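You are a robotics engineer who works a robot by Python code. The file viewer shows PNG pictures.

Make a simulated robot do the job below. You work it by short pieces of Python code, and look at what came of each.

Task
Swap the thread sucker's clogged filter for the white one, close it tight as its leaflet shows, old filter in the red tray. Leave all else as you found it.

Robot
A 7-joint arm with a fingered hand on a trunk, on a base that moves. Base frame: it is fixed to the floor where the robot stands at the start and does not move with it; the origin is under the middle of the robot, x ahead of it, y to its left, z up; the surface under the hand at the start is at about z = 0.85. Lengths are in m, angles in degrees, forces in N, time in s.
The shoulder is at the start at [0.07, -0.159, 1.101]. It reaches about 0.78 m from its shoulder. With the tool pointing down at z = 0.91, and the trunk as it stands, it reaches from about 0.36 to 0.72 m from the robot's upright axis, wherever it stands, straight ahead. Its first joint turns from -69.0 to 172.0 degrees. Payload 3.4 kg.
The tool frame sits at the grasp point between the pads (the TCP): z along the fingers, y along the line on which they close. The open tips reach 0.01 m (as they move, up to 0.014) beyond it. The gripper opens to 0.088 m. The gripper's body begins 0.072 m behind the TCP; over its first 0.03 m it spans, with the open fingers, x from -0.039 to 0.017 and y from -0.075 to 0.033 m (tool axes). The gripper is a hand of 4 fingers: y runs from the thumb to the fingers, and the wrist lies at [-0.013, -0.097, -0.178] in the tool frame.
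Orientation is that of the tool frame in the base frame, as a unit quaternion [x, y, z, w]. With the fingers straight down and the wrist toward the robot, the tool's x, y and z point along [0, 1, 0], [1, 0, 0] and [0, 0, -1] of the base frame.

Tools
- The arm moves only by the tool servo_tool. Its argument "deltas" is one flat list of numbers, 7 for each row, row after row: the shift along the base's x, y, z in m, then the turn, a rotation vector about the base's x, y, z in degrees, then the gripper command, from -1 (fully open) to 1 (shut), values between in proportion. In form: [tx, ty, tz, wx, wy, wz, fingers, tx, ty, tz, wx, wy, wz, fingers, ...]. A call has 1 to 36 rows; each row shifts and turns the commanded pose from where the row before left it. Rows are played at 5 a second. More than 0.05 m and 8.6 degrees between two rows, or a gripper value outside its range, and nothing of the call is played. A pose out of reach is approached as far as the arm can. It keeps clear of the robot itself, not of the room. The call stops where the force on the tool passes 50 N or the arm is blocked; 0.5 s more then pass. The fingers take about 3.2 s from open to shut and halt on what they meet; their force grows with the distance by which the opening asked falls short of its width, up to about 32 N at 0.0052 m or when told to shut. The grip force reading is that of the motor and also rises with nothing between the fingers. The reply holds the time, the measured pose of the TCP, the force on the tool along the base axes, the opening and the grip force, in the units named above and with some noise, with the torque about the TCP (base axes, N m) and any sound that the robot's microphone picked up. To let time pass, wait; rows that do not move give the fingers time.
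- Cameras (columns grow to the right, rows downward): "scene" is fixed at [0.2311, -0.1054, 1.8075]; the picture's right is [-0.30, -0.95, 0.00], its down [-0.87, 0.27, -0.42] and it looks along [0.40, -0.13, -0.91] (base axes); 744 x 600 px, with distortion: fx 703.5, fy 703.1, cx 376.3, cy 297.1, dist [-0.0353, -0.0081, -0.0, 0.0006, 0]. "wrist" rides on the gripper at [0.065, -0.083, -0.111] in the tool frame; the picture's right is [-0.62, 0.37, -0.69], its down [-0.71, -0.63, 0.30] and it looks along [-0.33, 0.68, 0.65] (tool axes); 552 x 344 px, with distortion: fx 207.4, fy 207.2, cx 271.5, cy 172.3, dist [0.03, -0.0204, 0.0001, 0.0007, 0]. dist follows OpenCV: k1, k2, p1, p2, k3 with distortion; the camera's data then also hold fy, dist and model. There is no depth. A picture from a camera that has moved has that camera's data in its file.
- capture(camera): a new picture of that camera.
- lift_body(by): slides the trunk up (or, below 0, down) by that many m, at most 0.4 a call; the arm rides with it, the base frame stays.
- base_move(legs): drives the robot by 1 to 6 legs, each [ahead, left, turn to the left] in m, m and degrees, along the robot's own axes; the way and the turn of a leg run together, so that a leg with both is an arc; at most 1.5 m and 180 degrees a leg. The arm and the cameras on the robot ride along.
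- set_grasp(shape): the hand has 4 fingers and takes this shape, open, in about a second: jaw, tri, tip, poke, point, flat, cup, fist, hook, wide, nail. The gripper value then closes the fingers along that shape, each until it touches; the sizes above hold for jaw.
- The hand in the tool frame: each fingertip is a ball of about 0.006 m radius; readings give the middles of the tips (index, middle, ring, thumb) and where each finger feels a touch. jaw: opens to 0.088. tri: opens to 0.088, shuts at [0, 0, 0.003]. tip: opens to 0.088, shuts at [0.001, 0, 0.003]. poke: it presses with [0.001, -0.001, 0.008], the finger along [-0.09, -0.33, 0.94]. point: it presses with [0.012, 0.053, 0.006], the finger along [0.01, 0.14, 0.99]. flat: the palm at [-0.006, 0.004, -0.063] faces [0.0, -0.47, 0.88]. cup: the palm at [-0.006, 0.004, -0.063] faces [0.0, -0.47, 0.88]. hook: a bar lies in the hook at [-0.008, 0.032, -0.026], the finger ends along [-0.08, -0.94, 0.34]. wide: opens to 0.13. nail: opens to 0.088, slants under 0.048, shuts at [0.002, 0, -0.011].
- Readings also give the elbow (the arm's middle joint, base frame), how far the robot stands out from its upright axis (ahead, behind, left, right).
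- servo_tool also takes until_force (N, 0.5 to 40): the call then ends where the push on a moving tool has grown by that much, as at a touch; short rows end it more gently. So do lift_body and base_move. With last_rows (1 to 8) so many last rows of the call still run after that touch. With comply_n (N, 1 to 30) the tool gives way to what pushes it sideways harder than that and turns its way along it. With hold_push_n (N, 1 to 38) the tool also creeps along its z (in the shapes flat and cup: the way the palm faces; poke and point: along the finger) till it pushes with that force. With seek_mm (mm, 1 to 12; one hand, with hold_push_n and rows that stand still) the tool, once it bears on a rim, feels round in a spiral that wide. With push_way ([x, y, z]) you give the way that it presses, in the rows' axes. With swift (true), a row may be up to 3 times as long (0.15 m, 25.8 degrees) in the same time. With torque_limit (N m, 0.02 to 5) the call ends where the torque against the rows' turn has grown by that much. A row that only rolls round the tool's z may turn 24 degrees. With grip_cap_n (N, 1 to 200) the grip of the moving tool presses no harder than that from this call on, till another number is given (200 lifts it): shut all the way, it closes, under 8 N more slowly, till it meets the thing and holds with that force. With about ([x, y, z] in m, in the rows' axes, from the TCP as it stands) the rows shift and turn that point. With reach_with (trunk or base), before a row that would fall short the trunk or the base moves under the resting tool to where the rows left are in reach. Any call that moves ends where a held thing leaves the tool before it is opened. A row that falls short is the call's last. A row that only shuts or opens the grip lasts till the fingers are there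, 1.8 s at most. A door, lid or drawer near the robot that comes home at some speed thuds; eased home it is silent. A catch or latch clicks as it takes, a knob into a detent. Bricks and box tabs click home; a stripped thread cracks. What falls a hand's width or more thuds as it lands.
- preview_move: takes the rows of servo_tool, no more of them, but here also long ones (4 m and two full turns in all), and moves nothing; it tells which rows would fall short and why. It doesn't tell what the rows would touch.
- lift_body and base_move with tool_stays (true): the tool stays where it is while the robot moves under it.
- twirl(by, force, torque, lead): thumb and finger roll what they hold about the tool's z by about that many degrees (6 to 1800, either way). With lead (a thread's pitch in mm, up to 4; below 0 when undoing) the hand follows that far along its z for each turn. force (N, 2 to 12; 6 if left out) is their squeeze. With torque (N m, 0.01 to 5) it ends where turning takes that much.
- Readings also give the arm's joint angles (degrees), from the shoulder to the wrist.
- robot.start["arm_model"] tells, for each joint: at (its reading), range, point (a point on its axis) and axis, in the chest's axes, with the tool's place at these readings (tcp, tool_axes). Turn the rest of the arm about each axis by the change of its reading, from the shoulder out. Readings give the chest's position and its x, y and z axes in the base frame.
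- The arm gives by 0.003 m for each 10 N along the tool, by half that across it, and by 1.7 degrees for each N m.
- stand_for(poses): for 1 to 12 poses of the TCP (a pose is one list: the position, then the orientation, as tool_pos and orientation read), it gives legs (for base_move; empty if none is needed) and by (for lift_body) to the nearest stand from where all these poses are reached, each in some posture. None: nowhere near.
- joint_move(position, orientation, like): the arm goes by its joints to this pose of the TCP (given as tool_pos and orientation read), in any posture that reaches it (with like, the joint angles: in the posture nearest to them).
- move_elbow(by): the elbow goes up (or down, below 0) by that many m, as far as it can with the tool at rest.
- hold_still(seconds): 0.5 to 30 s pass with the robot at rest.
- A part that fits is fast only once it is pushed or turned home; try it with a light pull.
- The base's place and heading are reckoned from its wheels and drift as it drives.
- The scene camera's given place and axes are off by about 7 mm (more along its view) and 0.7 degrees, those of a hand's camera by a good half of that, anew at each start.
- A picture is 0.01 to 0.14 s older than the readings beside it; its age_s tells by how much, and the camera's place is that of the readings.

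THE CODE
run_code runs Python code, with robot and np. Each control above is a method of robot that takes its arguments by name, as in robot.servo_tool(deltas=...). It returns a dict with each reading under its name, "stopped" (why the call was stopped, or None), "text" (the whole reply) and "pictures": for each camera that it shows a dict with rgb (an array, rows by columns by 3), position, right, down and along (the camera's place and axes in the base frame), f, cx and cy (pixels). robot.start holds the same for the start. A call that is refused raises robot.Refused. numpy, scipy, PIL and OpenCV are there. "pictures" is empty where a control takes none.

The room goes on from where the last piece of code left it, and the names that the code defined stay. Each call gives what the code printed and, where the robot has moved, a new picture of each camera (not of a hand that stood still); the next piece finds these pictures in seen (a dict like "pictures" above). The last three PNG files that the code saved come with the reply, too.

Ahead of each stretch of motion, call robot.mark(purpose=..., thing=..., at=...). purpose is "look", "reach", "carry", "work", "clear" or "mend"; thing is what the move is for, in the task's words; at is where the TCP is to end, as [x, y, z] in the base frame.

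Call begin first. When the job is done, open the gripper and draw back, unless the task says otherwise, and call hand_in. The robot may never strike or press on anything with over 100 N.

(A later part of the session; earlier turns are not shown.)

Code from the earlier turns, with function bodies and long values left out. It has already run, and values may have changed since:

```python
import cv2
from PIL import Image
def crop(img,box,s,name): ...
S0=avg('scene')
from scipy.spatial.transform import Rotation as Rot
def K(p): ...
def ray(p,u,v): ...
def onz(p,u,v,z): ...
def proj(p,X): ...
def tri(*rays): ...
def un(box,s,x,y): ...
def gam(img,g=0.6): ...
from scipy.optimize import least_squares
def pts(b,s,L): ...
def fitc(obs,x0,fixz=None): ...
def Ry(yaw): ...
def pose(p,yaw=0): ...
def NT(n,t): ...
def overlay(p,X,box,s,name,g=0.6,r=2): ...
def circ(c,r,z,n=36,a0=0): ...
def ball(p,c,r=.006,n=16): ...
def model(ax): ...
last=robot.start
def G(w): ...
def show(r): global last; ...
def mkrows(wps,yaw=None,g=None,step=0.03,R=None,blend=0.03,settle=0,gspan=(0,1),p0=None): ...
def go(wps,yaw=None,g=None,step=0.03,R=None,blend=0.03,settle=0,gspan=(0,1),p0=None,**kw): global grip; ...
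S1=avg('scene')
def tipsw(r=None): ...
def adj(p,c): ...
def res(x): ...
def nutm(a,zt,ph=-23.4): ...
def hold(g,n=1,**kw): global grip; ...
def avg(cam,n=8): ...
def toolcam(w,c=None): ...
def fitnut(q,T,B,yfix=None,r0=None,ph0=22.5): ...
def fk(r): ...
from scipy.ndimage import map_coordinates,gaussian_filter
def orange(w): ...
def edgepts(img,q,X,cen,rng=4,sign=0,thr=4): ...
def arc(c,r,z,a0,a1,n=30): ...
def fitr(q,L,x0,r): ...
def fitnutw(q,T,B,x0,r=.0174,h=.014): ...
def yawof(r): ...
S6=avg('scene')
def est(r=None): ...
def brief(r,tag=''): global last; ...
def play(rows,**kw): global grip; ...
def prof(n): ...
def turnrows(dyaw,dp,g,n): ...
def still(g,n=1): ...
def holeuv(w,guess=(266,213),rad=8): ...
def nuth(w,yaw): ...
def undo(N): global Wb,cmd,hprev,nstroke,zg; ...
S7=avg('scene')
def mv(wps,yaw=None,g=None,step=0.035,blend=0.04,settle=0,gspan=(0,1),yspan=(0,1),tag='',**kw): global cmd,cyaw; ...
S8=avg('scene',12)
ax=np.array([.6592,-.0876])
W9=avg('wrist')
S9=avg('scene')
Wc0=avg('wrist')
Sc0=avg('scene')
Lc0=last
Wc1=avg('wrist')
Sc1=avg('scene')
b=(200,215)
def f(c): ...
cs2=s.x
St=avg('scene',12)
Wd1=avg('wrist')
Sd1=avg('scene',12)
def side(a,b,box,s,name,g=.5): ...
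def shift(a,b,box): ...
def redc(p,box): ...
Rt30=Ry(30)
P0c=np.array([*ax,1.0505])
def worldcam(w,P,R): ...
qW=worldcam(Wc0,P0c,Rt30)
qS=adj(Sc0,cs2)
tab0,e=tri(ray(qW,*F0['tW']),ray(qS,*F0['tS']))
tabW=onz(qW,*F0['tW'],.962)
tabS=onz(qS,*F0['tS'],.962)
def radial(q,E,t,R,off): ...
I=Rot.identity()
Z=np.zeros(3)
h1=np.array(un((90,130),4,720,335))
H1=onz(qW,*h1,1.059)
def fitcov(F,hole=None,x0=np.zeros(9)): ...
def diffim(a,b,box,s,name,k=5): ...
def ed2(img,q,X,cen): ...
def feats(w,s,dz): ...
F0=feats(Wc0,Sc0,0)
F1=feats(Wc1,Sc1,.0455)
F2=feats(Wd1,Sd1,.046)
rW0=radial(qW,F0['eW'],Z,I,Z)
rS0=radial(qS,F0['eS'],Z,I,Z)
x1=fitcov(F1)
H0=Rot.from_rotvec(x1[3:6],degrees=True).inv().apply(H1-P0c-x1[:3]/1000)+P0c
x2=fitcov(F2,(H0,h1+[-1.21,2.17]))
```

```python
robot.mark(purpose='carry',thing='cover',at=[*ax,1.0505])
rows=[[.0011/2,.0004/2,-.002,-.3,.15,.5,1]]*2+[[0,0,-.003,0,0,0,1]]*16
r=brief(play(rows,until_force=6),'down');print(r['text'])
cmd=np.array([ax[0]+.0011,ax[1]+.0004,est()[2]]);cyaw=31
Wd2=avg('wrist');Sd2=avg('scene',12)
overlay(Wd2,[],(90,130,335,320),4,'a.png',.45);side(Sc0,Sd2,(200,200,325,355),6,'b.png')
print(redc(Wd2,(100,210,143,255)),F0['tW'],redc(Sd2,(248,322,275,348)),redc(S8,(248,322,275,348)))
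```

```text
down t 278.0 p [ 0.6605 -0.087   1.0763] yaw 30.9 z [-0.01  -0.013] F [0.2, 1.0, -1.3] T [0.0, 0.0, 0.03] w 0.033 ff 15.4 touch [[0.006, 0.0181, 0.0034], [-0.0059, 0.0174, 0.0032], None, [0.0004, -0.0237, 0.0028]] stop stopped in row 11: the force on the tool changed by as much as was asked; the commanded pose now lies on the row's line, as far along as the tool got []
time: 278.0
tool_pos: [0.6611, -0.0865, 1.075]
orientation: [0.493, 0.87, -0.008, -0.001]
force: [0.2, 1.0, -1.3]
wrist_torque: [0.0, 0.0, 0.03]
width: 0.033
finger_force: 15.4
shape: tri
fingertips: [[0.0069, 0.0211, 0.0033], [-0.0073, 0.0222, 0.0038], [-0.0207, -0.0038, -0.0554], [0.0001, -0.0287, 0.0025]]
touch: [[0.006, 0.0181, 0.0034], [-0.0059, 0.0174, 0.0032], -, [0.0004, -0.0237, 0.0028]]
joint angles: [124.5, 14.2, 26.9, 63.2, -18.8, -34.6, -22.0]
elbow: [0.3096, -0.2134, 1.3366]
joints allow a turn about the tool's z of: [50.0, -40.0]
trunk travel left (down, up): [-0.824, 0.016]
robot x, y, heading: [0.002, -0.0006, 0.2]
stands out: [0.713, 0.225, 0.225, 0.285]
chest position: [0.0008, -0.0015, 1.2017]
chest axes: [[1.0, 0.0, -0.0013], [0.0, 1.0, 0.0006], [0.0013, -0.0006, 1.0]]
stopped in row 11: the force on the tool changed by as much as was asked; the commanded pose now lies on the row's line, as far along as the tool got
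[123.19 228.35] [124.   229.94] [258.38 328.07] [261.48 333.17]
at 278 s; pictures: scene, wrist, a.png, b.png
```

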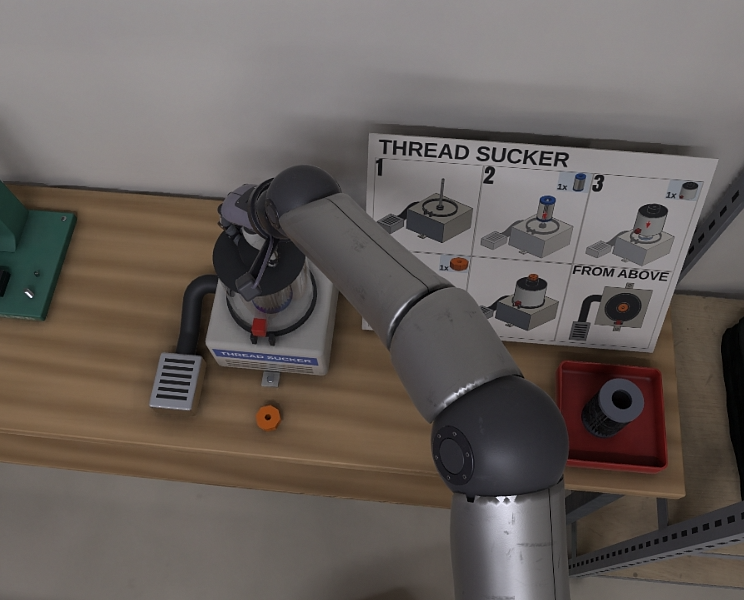

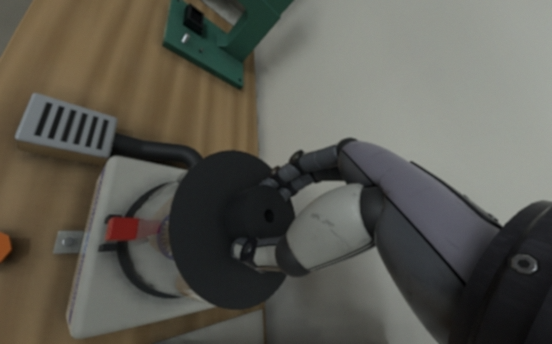

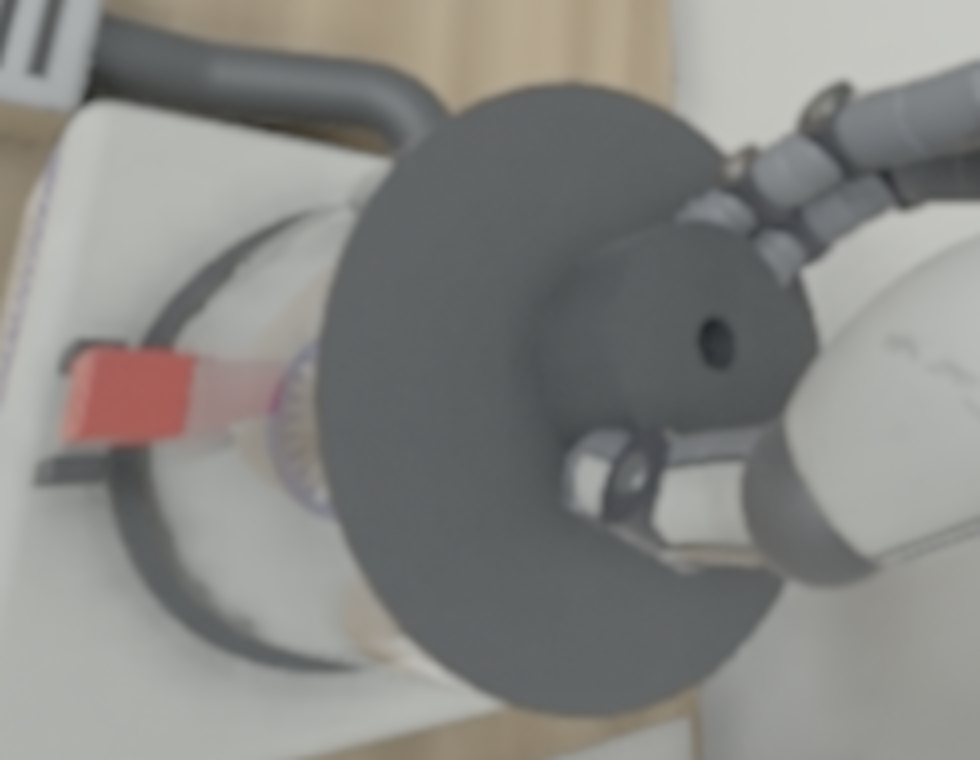

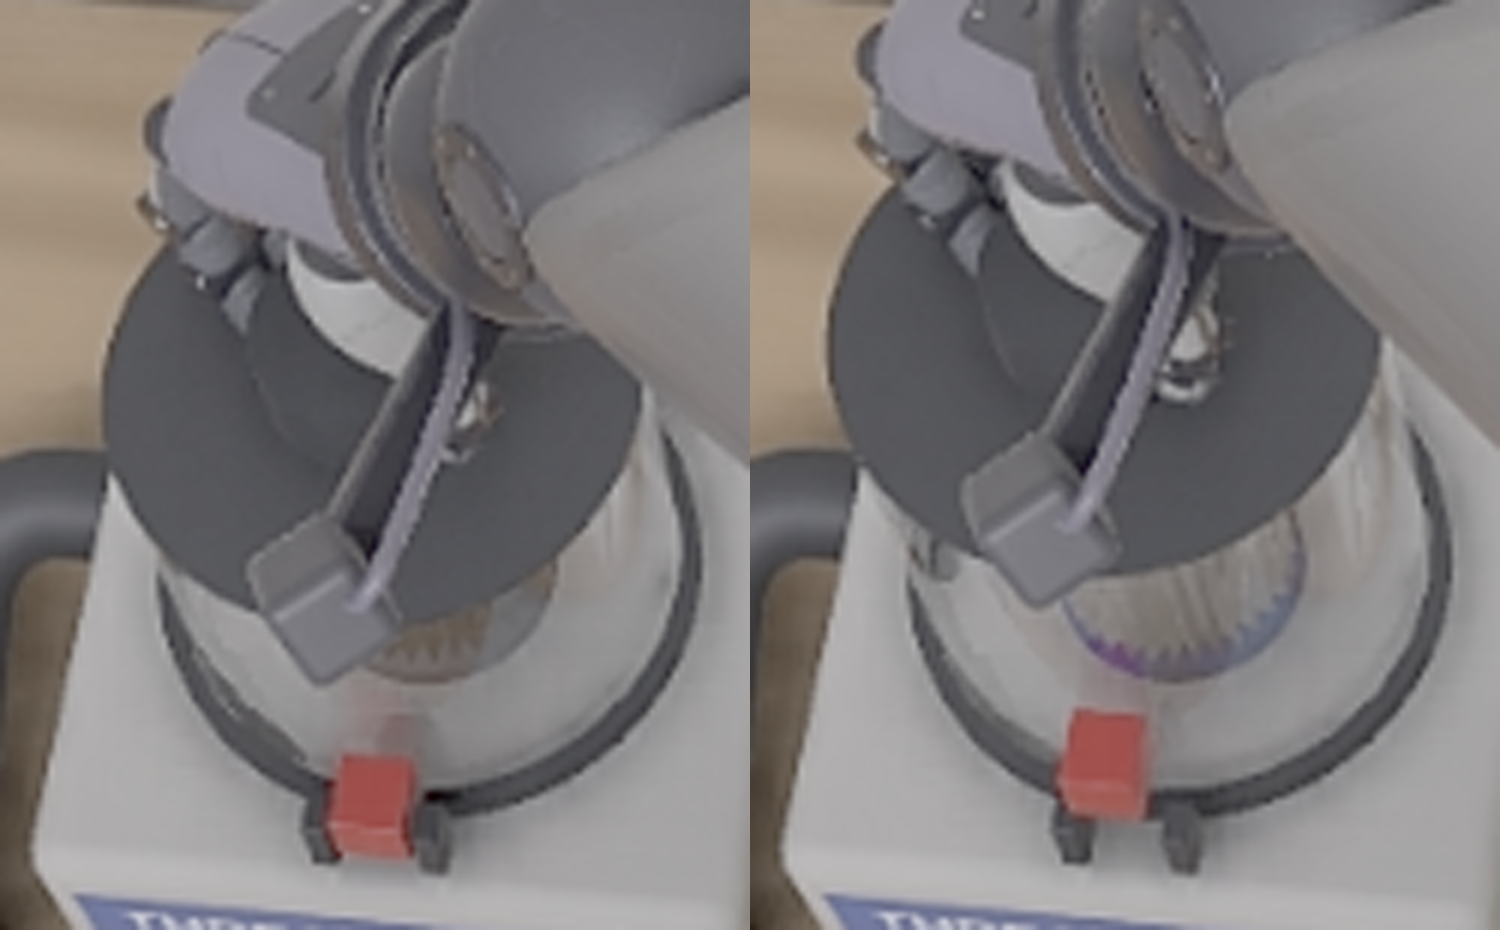

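```python
Ld2=last
dz=.0258-.0005
F3=feats(Wd2,Sd2,dz)
def fitS(F,dz):
    f=lambda x:(radial(qS,F['eS'],Z,I,np.array([x[0]/1000,x[1]/1000,dz]))-np.median(rS0))/.0003
    return least_squares(f,[0,0],loss='cauchy').x
b0=fitS(F0,0);print(b0,fitS(F1,.0455)-b0,fitS(F2,.0455)-b0,[fitS(F3,d)-b0 for d in (.024,.025,.026)])
# hand pose against the static background in the wrist picture
def bgfit(Wref,Wnew,Pref,Rref,Pn,Rn):
    qr=worldcam(Wref,Pref,Rref)
    patches=[((15,85,112,150),.878),((52,228,84,260),.856),((165,5,245,80),.868)]
    A=gaussian_filter(gam(Wref['rgb'],.6).mean(2),.8);B=gaussian_filter(gam(Wnew['rgb'],.6).mean(2),.8);D=[]
    for (x0,y0,x1_,y1),z in patches:
        uv=[(u,v) for u in range(x0,x1_,2) for v in range(y0,y1,2)]
        D.append((np.array([onz(qr,u,v,z) for u,v in uv]),np.array([A[v,u] for u,v in uv])))
    def f(x):
        q=worldcam(Wnew,Pn+x[:3]/1000,Rot.from_rotvec(x[3:],degrees=True)*Rn);r=[x[3:]/.1]
        for X,a in D:
            p=proj(q,X);v=map_coordinates(B,[p[:,1],p[:,0]],order=1,mode='nearest');r.append((v*a.mean()/v.mean()-a)/10)
        return np.concatenate(r)
    s=least_squares(f,np.zeros(6)+1e-3,loss='soft_l1',diff_step=None);return Pn+s.x[:3]/1000,s.x[3:]
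Rq=lambda r:Rot.from_quat(r['orientation'])
print(est(Lc0),bgfit(Wc0,Wd2,est(Lc0),Rq(Lc0),est(Ld2),Rq(Ld2)))
print('hole',shift(Wc1,Wd2,(260,202,280,226)))
side(Wc0,Wd2,(250,195,300,235),14,'a.png',.4);side(Wc1,W9,(250,195,300,235),14,'b.png',.4)
overlay(St,[],(355,362,400,407),18,'c.png',.4)
```

```text
[-1.0772 -0.1207] [-0.012   0.1966] [-1.6951 -0.1875] [array([ 0.4163, -0.4435]), array([-0.0548, -0.4768]), array([-0.5256, -0.5159])]
[ 0.659  -0.0871  1.0504] (array([ 0.6605, -0.0869,  1.0763]), array([ 0.0116,  0.1001, -0.1155]))
hole (array([-0.85,  2.09]), 0.996)
at 278 s; pictures: a.png, b.png, c.png
```

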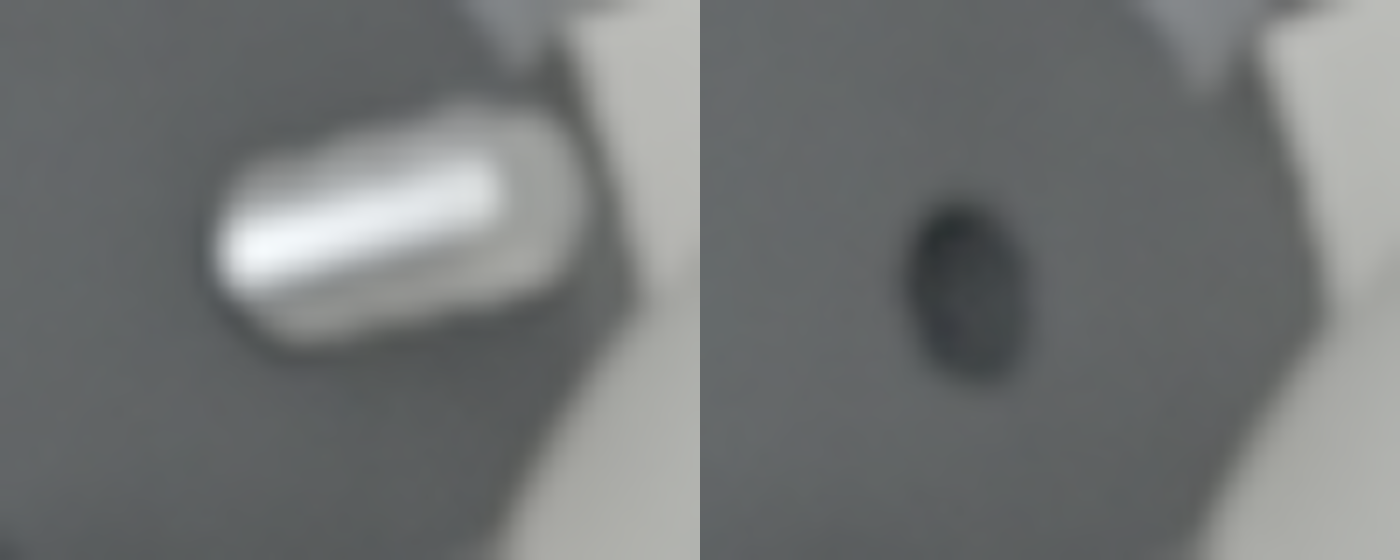

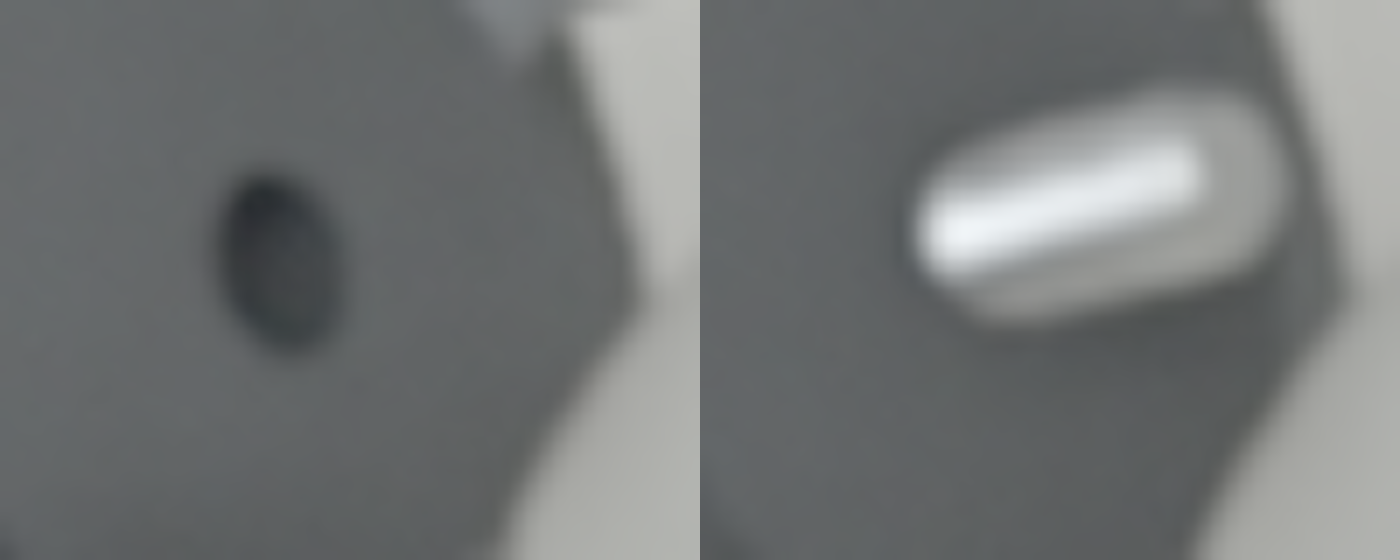

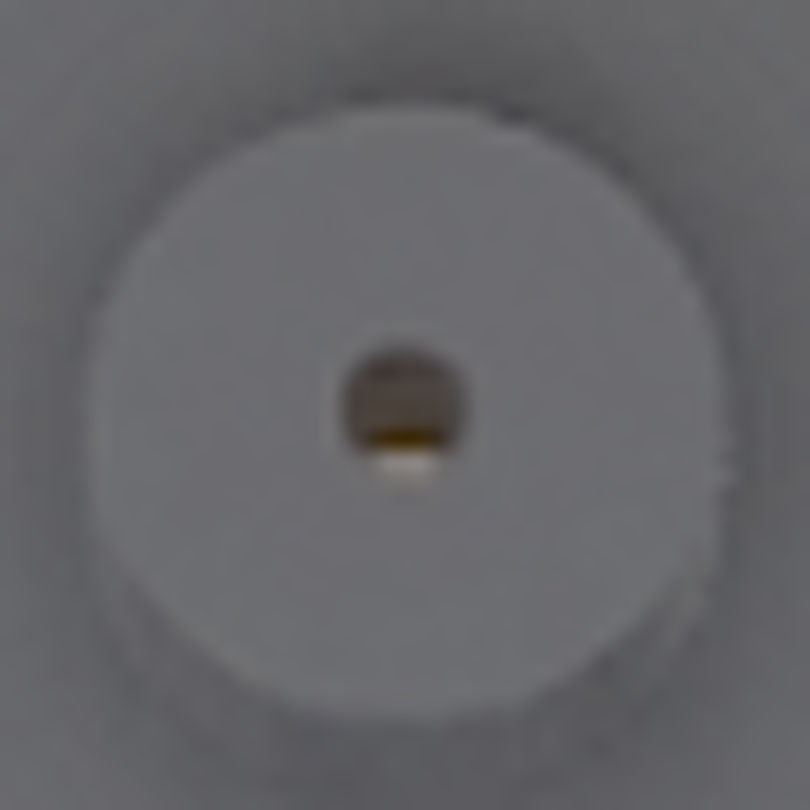

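```python
def discoff(s,dz):
    X=np.vstack([arc(ax,.0555,1.035+dz,42,100,30),arc(ax,.0555,1.035+dz,178,236,30)])
    E=np.vstack([ed2(s['rgb'].mean(2),qS,X[:30],[*ax,1.036+dz]),ed2(s['rgb'].mean(2),qS,X[30:],[*ax,1.036+dz])])
    f=lambda x:(radial(qS,E,Z,I,np.array([x[0]/1000,x[1]/1000,dz]))-np.median(rS0))/.0003
    return least_squares(f,[0,0],loss='cauchy').x.round(2)
print('untouched',discoff(S8,0),discoff(S9,0),'gripped',discoff(Sc0,0),'now',[discoff(Sd2,d) for d in (.0248,.0254,.026)])
print(shift(S9,Sc0,(212,250,228,285)),shift(S9,Sc0,(280,278,300,300)),redc(S9,(248,322,275,348)),redc(Sc0,(248,322,275,348)))
tabn=redc(Sd2,(245,314,273,340));print(onz(qS,*tabn,.97+.0254)-onz(qS,*redc(S8,(248,322,275,348)),.97))
```

```text
untouched [-0.69  0.74] [-0.68  0.75] gripped [-1.16 -0.01] now [array([-1.15, -0.41]), array([-1.42, -0.44]), array([-1.7, -0.5])]
(array([0.38, 0.03]), 0.977) (array([0.15, 0.73]), 0.872) [261.44 333.26] [261.44 333.5 ]
[-0.0015  0.0002  0.0254]
at 278 s; pictures: none, as the robot has not moved
```

```python
robot.mark(purpose='carry',thing='cover',at=[ax[0]+.0016,ax[1]+.0012,1.051])
rows=[[.0005,.0008,0,0,0,.8,1]]+[[0,0,-.002,0,0,0,1]]*17
r=brief(play(rows,until_force=7),'down')
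cmd=np.array([ax[0]+.0016,ax[1]+.0012,est()[2]]);cyaw=31.8
Wd3=avg('wrist');Sd3=avg('scene',12);Ld3=last
overlay(Wd3,[],(90,130,335,320),4,'a.png',.45);side(Sc0,Sd3,(200,200,325,355),6,'b.png')
print(redc(Wd3,(100,210,143,255)),F0['tW'],redc(Sd3,(248,322,275,348)),redc(S8,(248,322,275,348)),discoff(Sd3,max(0,est()[2]-1.051)))
```

```text
down t 279.6 p [ 0.6606 -0.0861  1.0756] yaw 31.6 z [-0.009 -0.009] F [1.2, -0.1, -0.7] T [0.02, -0.03, -0.01] w 0.0345 ff 14.6 touch [[0.006, 0.0178, 0.003], [-0.0074, 0.018, 0.0028], None, [-0.0016, -0.0245, 0.0022]] stop stopped in row 5: the force on the tool changed by as much as was asked; the commanded pose now lies on the row's line, as far along as the tool got []
[125.92 230.73] [124.   229.94] [260.38 327.61] [261.48 333.17] [-0.93 -0.39]
at 280 s; pictures: scene, wrist, a.png, b.png
```

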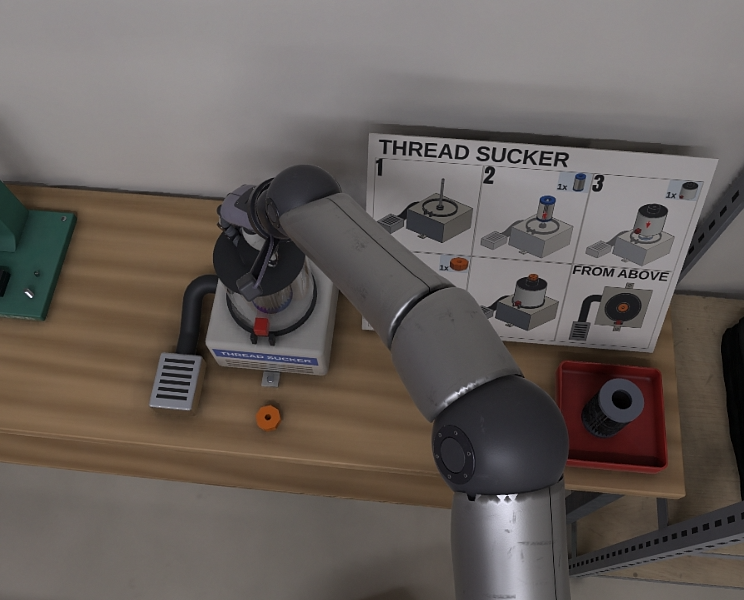

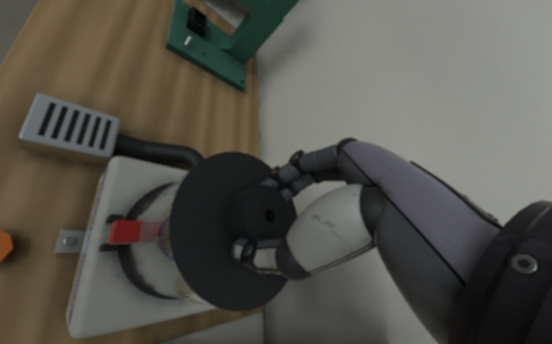

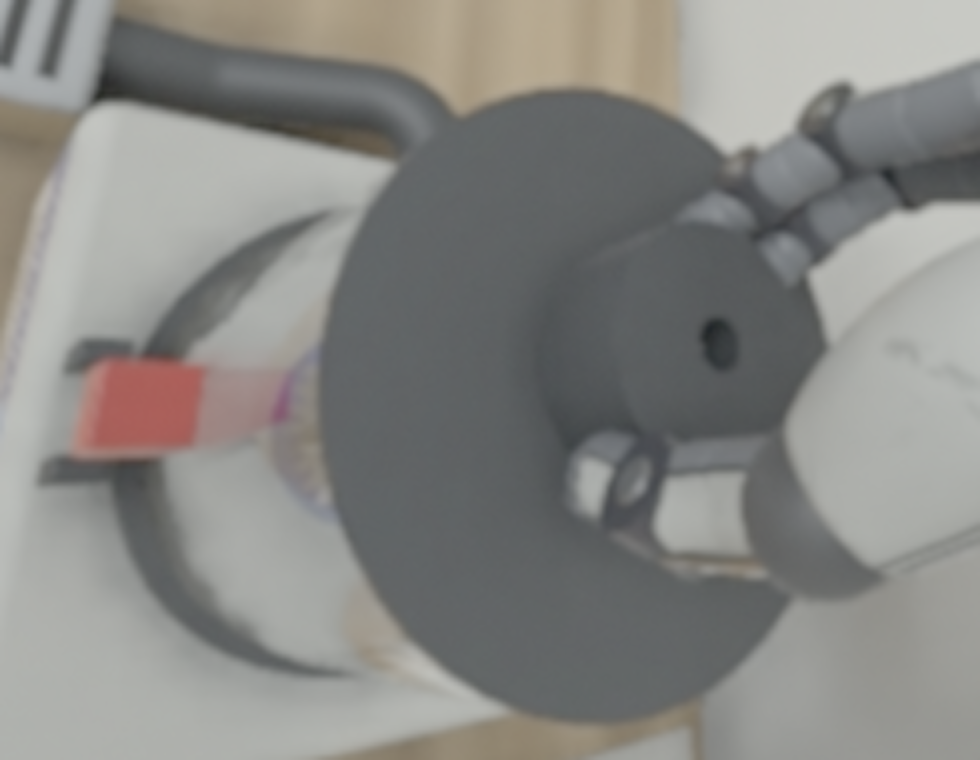

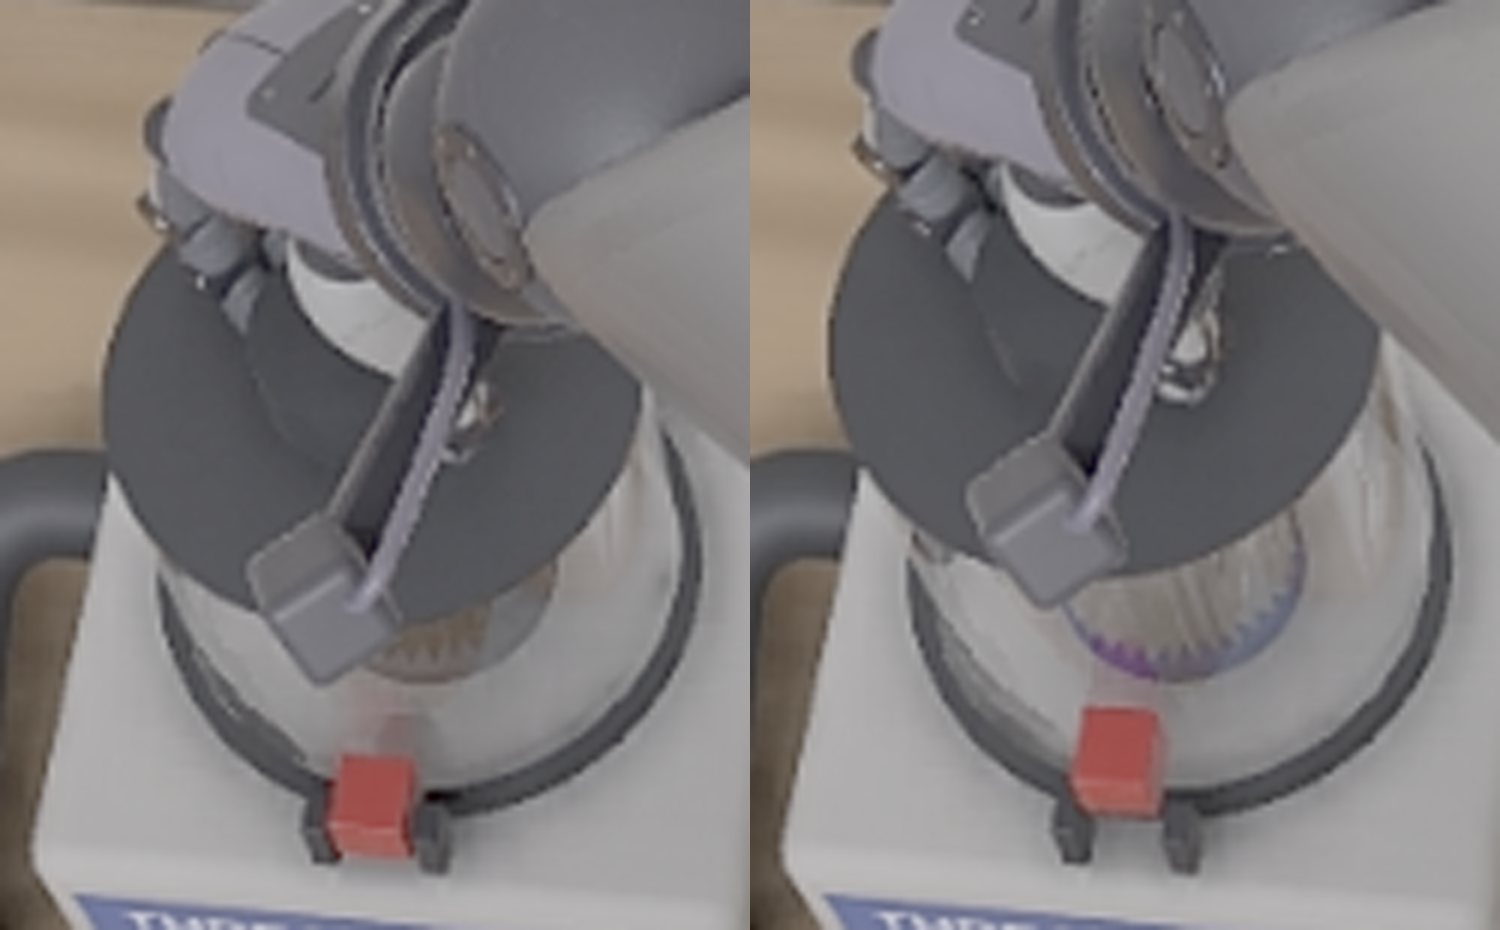

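```python
print('start',discoff(S6,0),discoff(S7,0),discoff(S8,0),shift(S0,S8,(270,224,305,260)),shift(S1,S8,(214,262,235,300)))
import io,contextlib
def covstate(w,s,r):
    dz=est(r)[2]-1.0510
    F=feats(w,s,dz);hs=shift(Wc1,w,(260,202,280,226))[0]
    Rd=Rq(r)*Rq(Lc0).inv();hand=(est(r)-est(Lc0)-[0,0,dz])*1000
    def f(x):
        t=x[:3]/1000;R=Rot.from_rotvec(x[3:6],degrees=True);off=np.array([0,0,dz])+x[6:]/1000
        T=lambda X:R.apply(X-P0c)+P0c+t
        Rw=Rd*R;Tw=lambda X:Rw.apply(X-P0c)+P0c+t+off
        return np.concatenate([(radial(qW,F['eW'],t,R,Z)-rW0)/.0004,(radial(qS,F['eS'],t,Rw,off)-rS0)/.0004,(proj(qW,T(tab0))[0]-proj(qW,tab0)[0]+F0['tW']-F['tW'])/.2,(proj(qS,Tw(tab0))[0]-proj(qS,tab0)[0]+F0['tS']+[.3,.7]-F['tS'])/.4,(x[6:]-hand)/.4,x[:3]/[2,2,1],(proj(qW,T(H0))[0]-h1-hs)/.15])
    sol=least_squares(f,np.r_[x2[:6],hand],loss='soft_l1');sol=least_squares(f,sol.x,loss='cauchy');x=sol.x
    Rw=Rd*Rot.from_rotvec(x[3:6],degrees=True)
    out={nm:((Rw.apply(X-P0c)+P0c-X)*1000+x[:3]+x[6:]).round(2) for nm,X in dict(hole=[*ax,1.033],bottom=[*ax,.943],tab=[.6,-.062,.955]).items()}
    out['rot']=Rw.as_rotvec(degrees=True).round(2);print(x.round(2),hand.round(2),out,'disc',discoff(s,dz+(x[2]+x[8])/1000));return out
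covstate(Wd2,Sd2,Ld2);c3=covstate(Wd3,Sd3,Ld3)
```

```text
start [-0.62  0.69] [-0.63  0.71] [-0.69  0.74] (array([ 0.2 , -0.14]), 0.864) (array([0.02, 0.04]), 0.993)
[-1.11 -0.85 -0.33  1.1  -0.56 -0.65  0.86  0.32  0.53] [1.5  0.13 0.6 ] {'hole': array([-0.22, -0.43,  0.2 ]), 'bottom': array([-0.08,  0.05,  0.2 ]), 'tab': array([-0.22, -0.3 ,  0.24]), 'rot': array([ 0.31, -0.09,  0.28])} disc [-1.46 -0.46]
[-1.09 -1.28  0.46 -0.66 -1.34 -1.11  0.76  1.19  0.5 ] [1.57 0.96 0.6 ] {'hole': array([-0.05, -0.45,  0.97]), 'bottom': array([ 1.39, -2.31,  1.  ]), 'tab': array([ 0.99, -2.59, -0.48]), 'rot': array([-1.19, -0.91,  0.5 ])} disc [-1.37 -0.49]
at 280 s; pictures: none, as the robot has not moved
```

```python
robot.mark(purpose='mend',thing='cover',at=[cmd[0]+.0003,cmd[1]+.0007,1.078])
r=brief(play([[0,0,.002,0,0,0,1],[.0004,.0007,0,.8,.5,0,1]]+still(1,2)),'shift')
cmd+=[.0004,.0007,.002]
Wd4=avg('wrist');Sd4=avg('scene',12);Ld4=last
c4=covstate(Wd4,Sd4,Ld4)
```

```text
shift t 280.5 p [ 0.6607 -0.086   1.0776] yaw 31.7 z [-0.018  0.001] F [-0.03, -0.09, -1.48] T [0.01, 0.0, 0.02] w 0.0332 ff 14.5 touch [[0.006, 0.0174, 0.0036], [-0.0067, 0.0172, 0.0037], None, [-0.0029, -0.0245, 0.0031]] stop None []
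[-0.62 -1.53 -0.27 -0.7  -1.4   0.42  0.89  1.69  0.48] [1.66 1.08 0.6 ] {'hole': array([ 0.42, -0.04,  0.21]), 'bottom': array([ 1.2 , -1.07,  0.22]), 'tab': array([ 0.2 , -3.14, -0.57]), 'rot': array([-0.67, -0.49,  2.11])} disc [-0.85 -0.01]
at 281 s; pictures: scene, wrist
```

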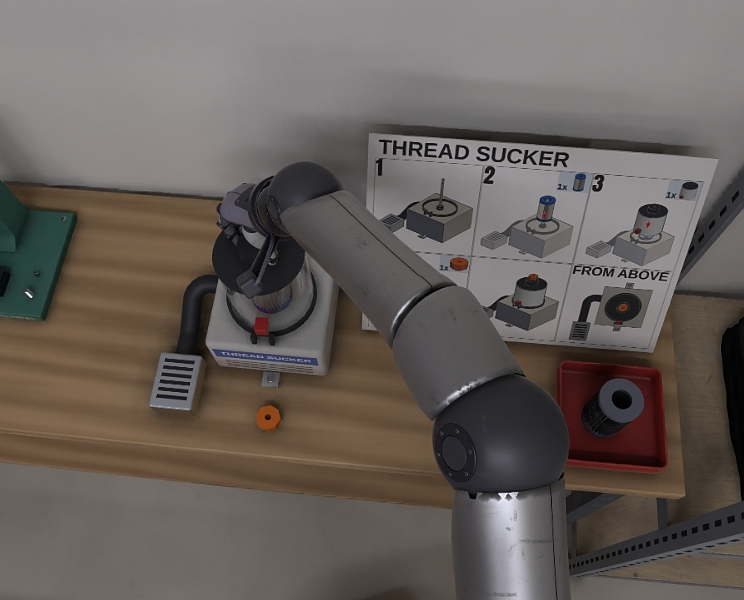

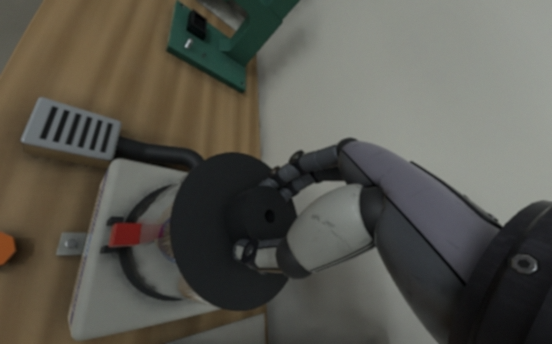

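```python
robot.mark(purpose='mend',thing='cover',at=[cmd[0]+.0001,cmd[1]+.0006,1.078])
r=brief(play([[.0001,.0006,0,.5,.3,-1.4,1]]+still(1,2)),'shift');cmd+=[.0001,.0006,0];cyaw-=1.4
Wd5=avg('wrist');Sd5=avg('scene',12);Ld5=last
c5=covstate(Wd5,Sd5,Ld5)
if np.linalg.norm(c5['hole'][:2]-[.45,.65])<.45:
    robot.mark(purpose='carry',thing='cover',at=[cmd[0],cmd[1],1.051])
    r=brief(play([[0,0,-.002,0,0,0,1]]*18,until_force=7),'down');cmd[2]=est()[2]
    Wd6=avg('wrist');Sd6=avg('scene',12);Ld6=last
    overlay(Wd6,[],(90,130,335,320),4,'a.png',.45);side(Sc0,Sd6,(200,200,325,355),6,'b.png')
    print(redc(Sd6,(248,322,275,348)),redc(S8,(248,322,275,348)),discoff(Sd6,max(0,est()[2]-1.051)))
```

```text
shift t 281.9 p [ 0.6613 -0.0851  1.0772] yaw 30.1 z [-0.017  0.01 ] F [0.18, -0.11, -1.85] T [-0.03, -0.03, 0.02] w 0.0339 ff 15.1 touch [[0.0052, 0.0181, 0.0035], [-0.0072, 0.0183, 0.0029], None, [-0.0013, -0.0237, 0.0032]] stop None []
[-0.84 -1.13 -0.3  -0.75 -1.62 -0.21  1.48  2.49  0.5 ] [2.27 2.04 0.6 ] {'hole': array([0.86, 1.29, 0.21]), 'bottom': array([2.01, 0.93, 0.21]), 'tab': array([ 1.91,  1.09, -0.64]), 'rot': array([-0.23, -0.73, -0.11])} disc [-0.62  1.34]
at 282 s; pictures: scene, wrist
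```

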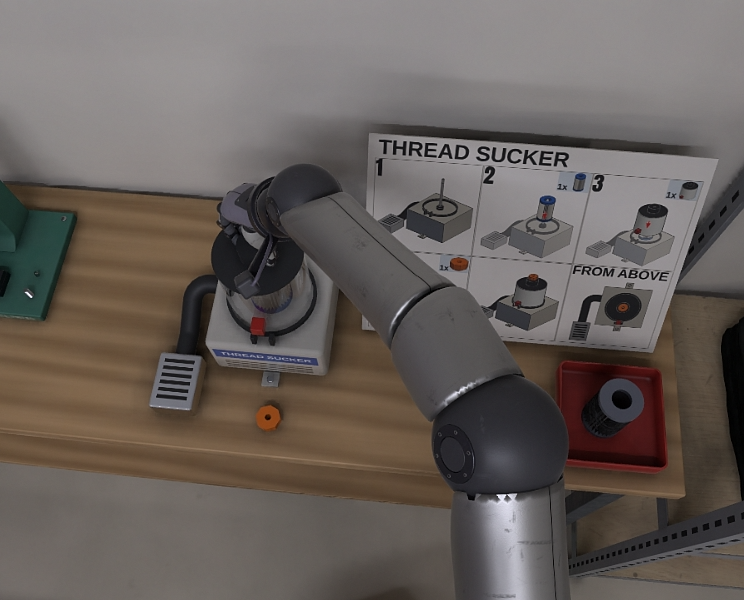

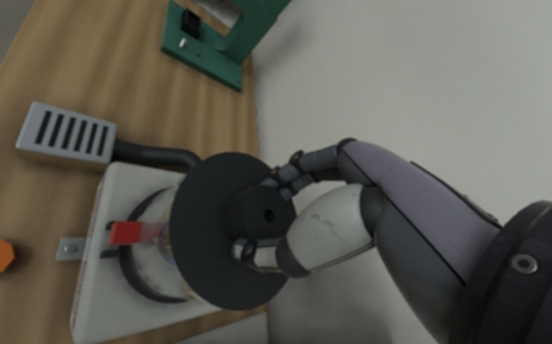

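```python
robot.mark(purpose='carry',thing='cover',at=[cmd[0]-.0001,cmd[1]-.0005,1.051])
r=brief(play([[-.0001,-.0005,0,0,.2,.4,1]]+[[0,0,-.002,0,0,0,1]]*18,until_force=7),'down');cmd+=[-.0001,-.0005,0];cmd[2]=est()[2];cyaw+=.4
Wd6=avg('wrist');Sd6=avg('scene',12);Ld6=last
overlay(Wd6,[],(90,130,335,320),4,'a.png',.45);side(Sc0,Sd6,(200,200,325,355),6,'b.png')
print(redc(Sd6,(248,322,275,348)),redc(S8,(248,322,275,348)),discoff(Sd6,max(0,est()[2]-1.0505)))
if est()[2]>1.07: c6=covstate(Wd6,Sd6,Ld6)
```

```text
down t 283.6 p [ 0.66   -0.085   1.0751] yaw 30.7 z [-0.026  0.015] F [1.2, -1.1, -1.7] T [-0.02, -0.05, -0.02] w 0.0337 ff 15.4 touch [[0.0062, 0.0178, 0.0029], [-0.0065, 0.0181, 0.0027], None, [-0.0006, -0.0239, 0.0037]] stop stopped in row 6: the force on the tool changed by as much as was asked; the commanded pose now lies on the row's line, as far along as the tool got []
[259.16 327.89] [261.48 333.17] [-1.68  0.93]
[-0.74 -1.15 -0.26 -1.91 -2.51 -0.36  0.33  2.34  0.44] [1.   2.08 0.6 ] {'hole': array([-0.06,  0.85,  0.19]), 'bottom': array([ 1.72, -0.87,  0.22]), 'tab': array([ 1.37, -0.98, -1.44]), 'rot': array([-1.1 , -1.13,  0.31])} disc [-1.55  0.97]
at 284 s; pictures: scene, wrist, a.png, b.png
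```

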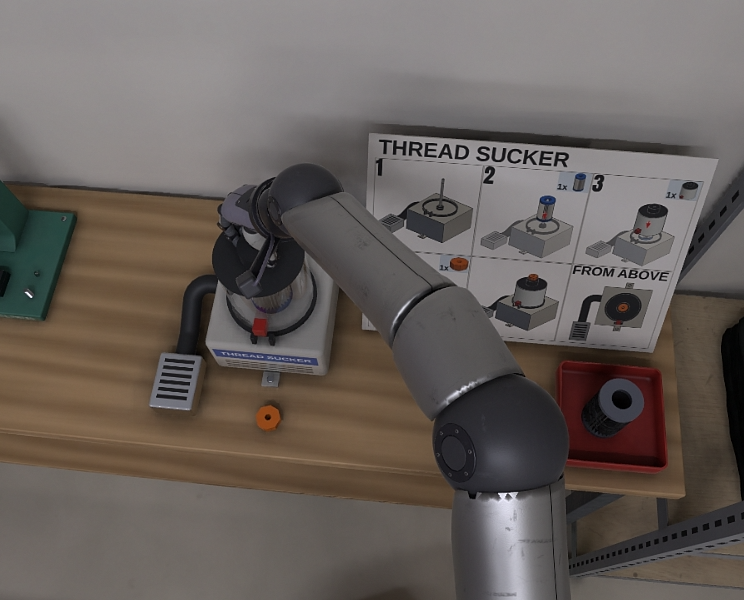

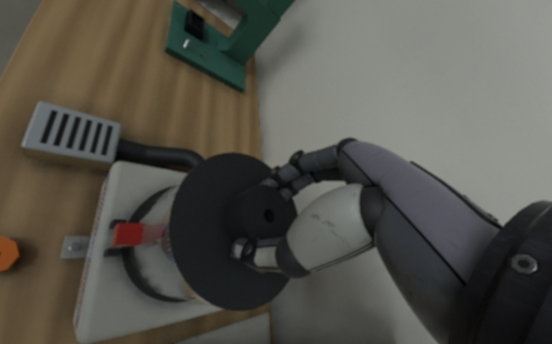

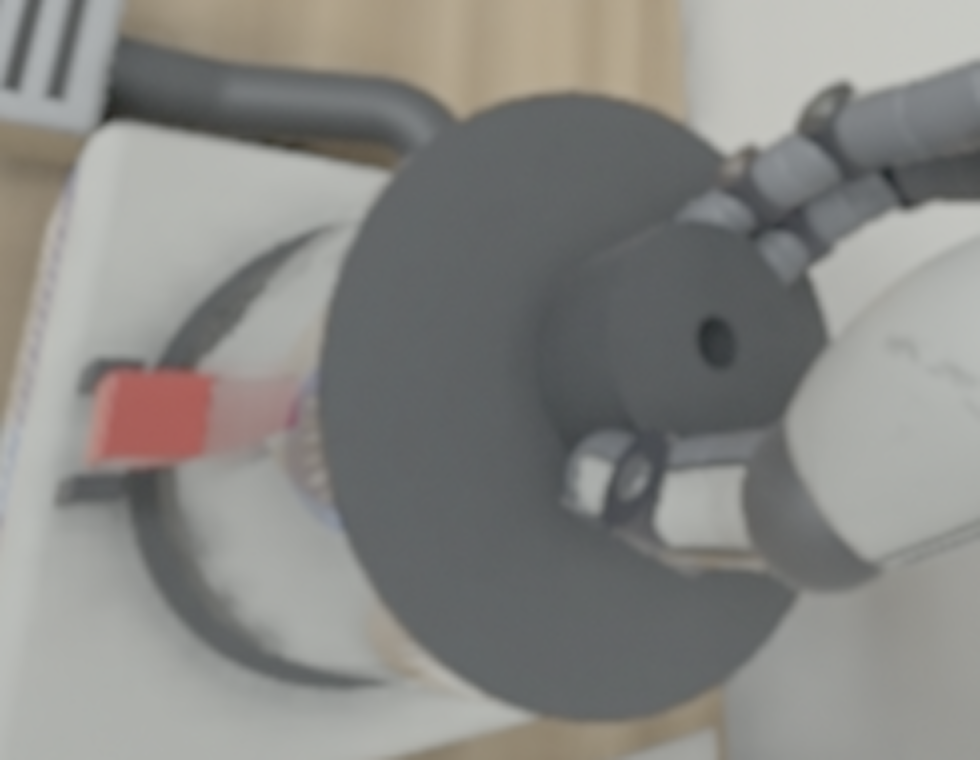

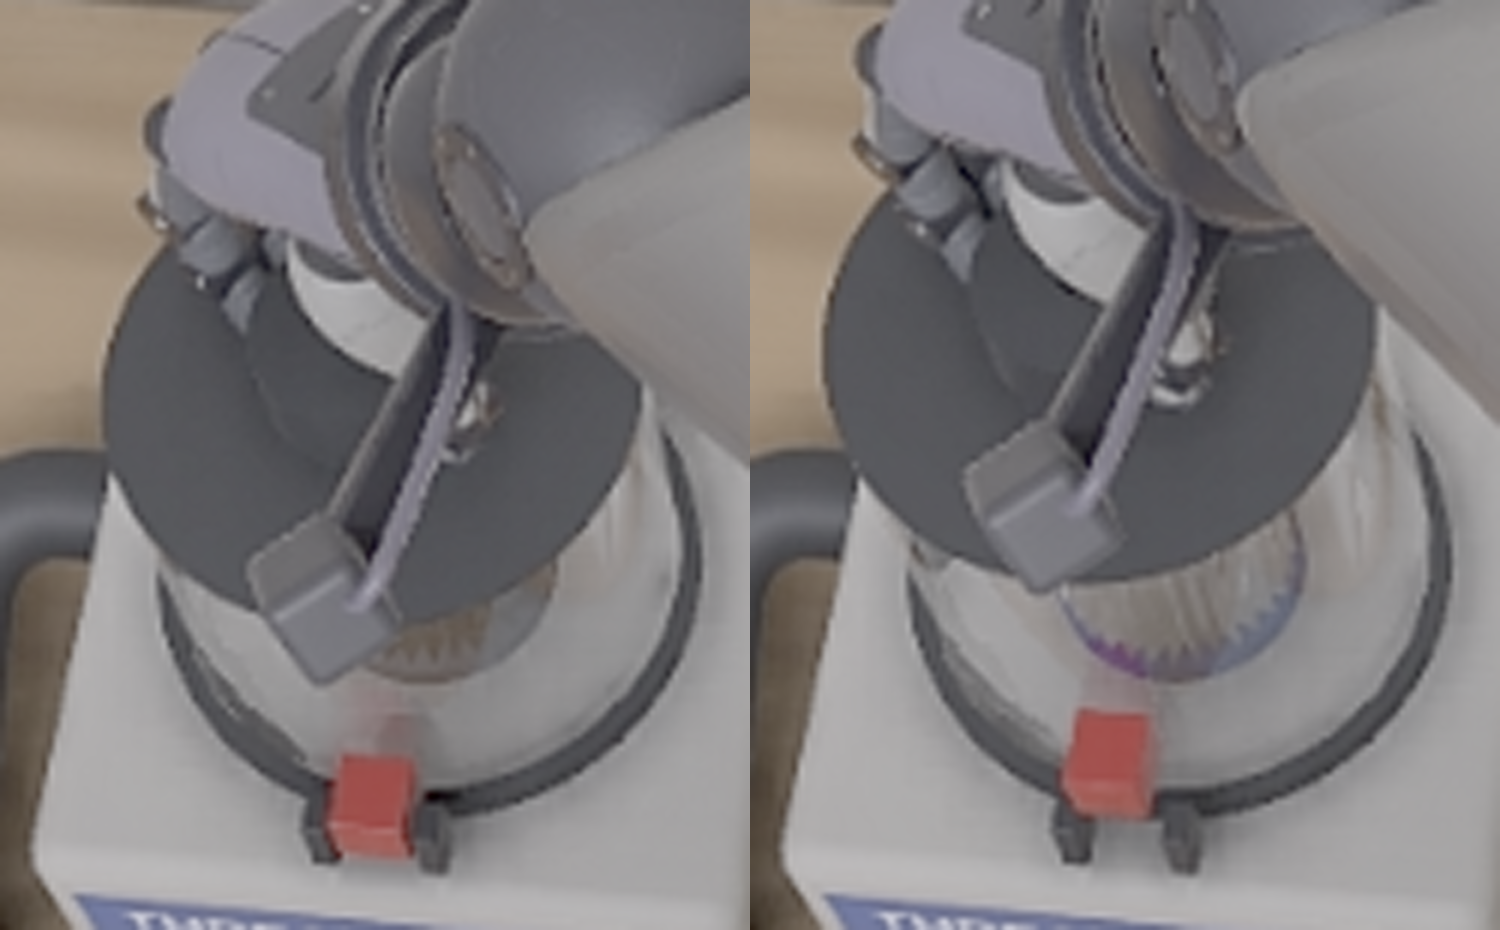

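```python
robot.mark(purpose='mend',thing='cover',at=[cmd[0]+.0012,cmd[1]-.0005,1.051])
rows=[[0,0,.0025,0,0,0,1],[.0012,-.0005,0,.8,.8,0,1]]+still(1,1)+[[0,0,-.001,0,0,0,1]]+still(1,2)
r=brief(play(rows),'shift');cmd+=[.0012,-.0005,.0015]
Wd7=avg('wrist');Sd7=avg('scene',12);Ld7=last
c7=covstate(Wd7,Sd7,Ld7)
```

```text
shift t 284.9 p [ 0.6618 -0.0851  1.0773] yaw 30.7 z [-0.034  0.029] F [0.23, -0.17, -1.89] T [0.01, -0.02, -0.01] w 0.0337 ff 15.0 touch [[0.0066, 0.0179, 0.0033], [-0.0073, 0.0179, 0.0024], None, [-0.0002, -0.0238, 0.0022]] stop None []
[-0.8  -1.06 -0.29 -1.28 -1.9  -0.44  1.12  2.23  0.53] [2.79 2.05 0.6 ] {'hole': array([0.33, 1.27, 0.24]), 'bottom': array([0.41, 1.78, 0.24]), 'tab': array([0.31, 1.49, 0.33]), 'rot': array([ 0.33, -0.05,  0.22])} disc [-0.81  1.26]
at 285 s; pictures: scene, wrist
```

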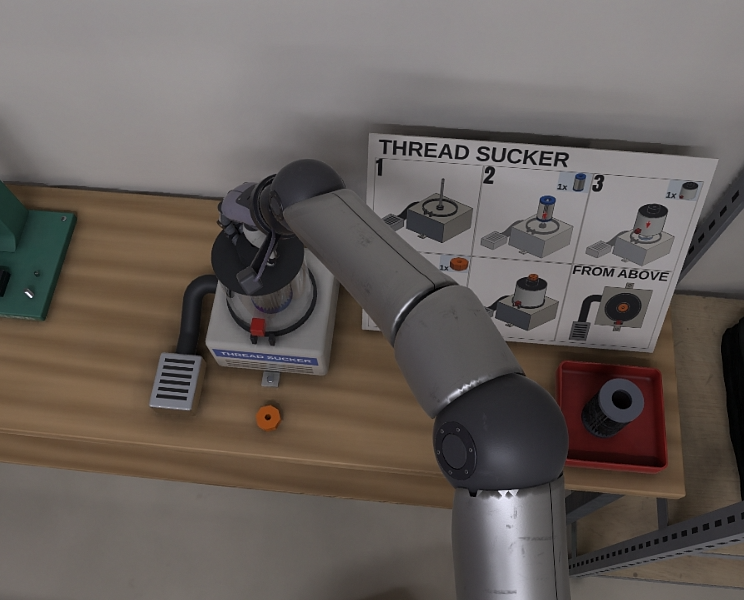

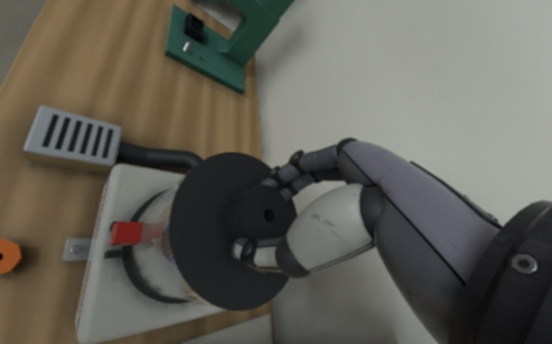

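```python
robot.mark(purpose='carry',thing='cover',at=[cmd[0]+.0006,cmd[1]-.0006,1.051])
r=brief(play([[.0006,-.0006,0,0,0,.3,1]]+[[0,0,-.001,0,0,0,1]]*5+[[0,0,-.002,0,0,0,1]]*15,until_force=5),'down');cmd+=[.0006,-.0006,0];cmd[2]=est()[2];cyaw+=.3
Wd8=avg('wrist');Sd8=avg('scene',12);Ld8=last
if est()[2]>1.07:
    c8=covstate(Wd8,Sd8,Ld8)
    robot.mark(purpose='work',thing='cover',at=[cmd[0],cmd[1],1.051])
    r=brief(play(still(1,30),hold_push_n=6,seek_mm=2,push_way=[0,0,-1]),'seek');print(r['text']);cmd=est()
    Wd8=avg('wrist');Sd8=avg('scene',12);Ld8=last
overlay(Wd8,[],(90,130,335,320),4,'a.png',.45);side(Sc0,Sd8,(200,200,325,355),6,'b.png')
print(redc(Sd8,(248,322,275,348)),redc(S8,(248,322,275,348)),discoff(Sd8,max(0,est()[2]-1.0505)))
```

```text
down t 289.4 p [ 0.6624 -0.086   1.0502] yaw 30.5 z [-0.034  0.029] F [-0.2, -1.0, 0.7] T [0.03, -0.02, -0.07] w 0.0334 ff 15.4 touch [[0.0063, 0.0182, 0.0042], [-0.007, 0.0187, 0.0036], None, [-0.0012, -0.0237, 0.0035]] stop stopped in row 20: the force on the tool changed by as much as was asked; the commanded pose now lies on the row's line, as far along as the tool got []
[261.17 332.61] [261.48 333.17] [0.31 0.46]
at 289 s; pictures: scene, wrist, a.png, b.png
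```

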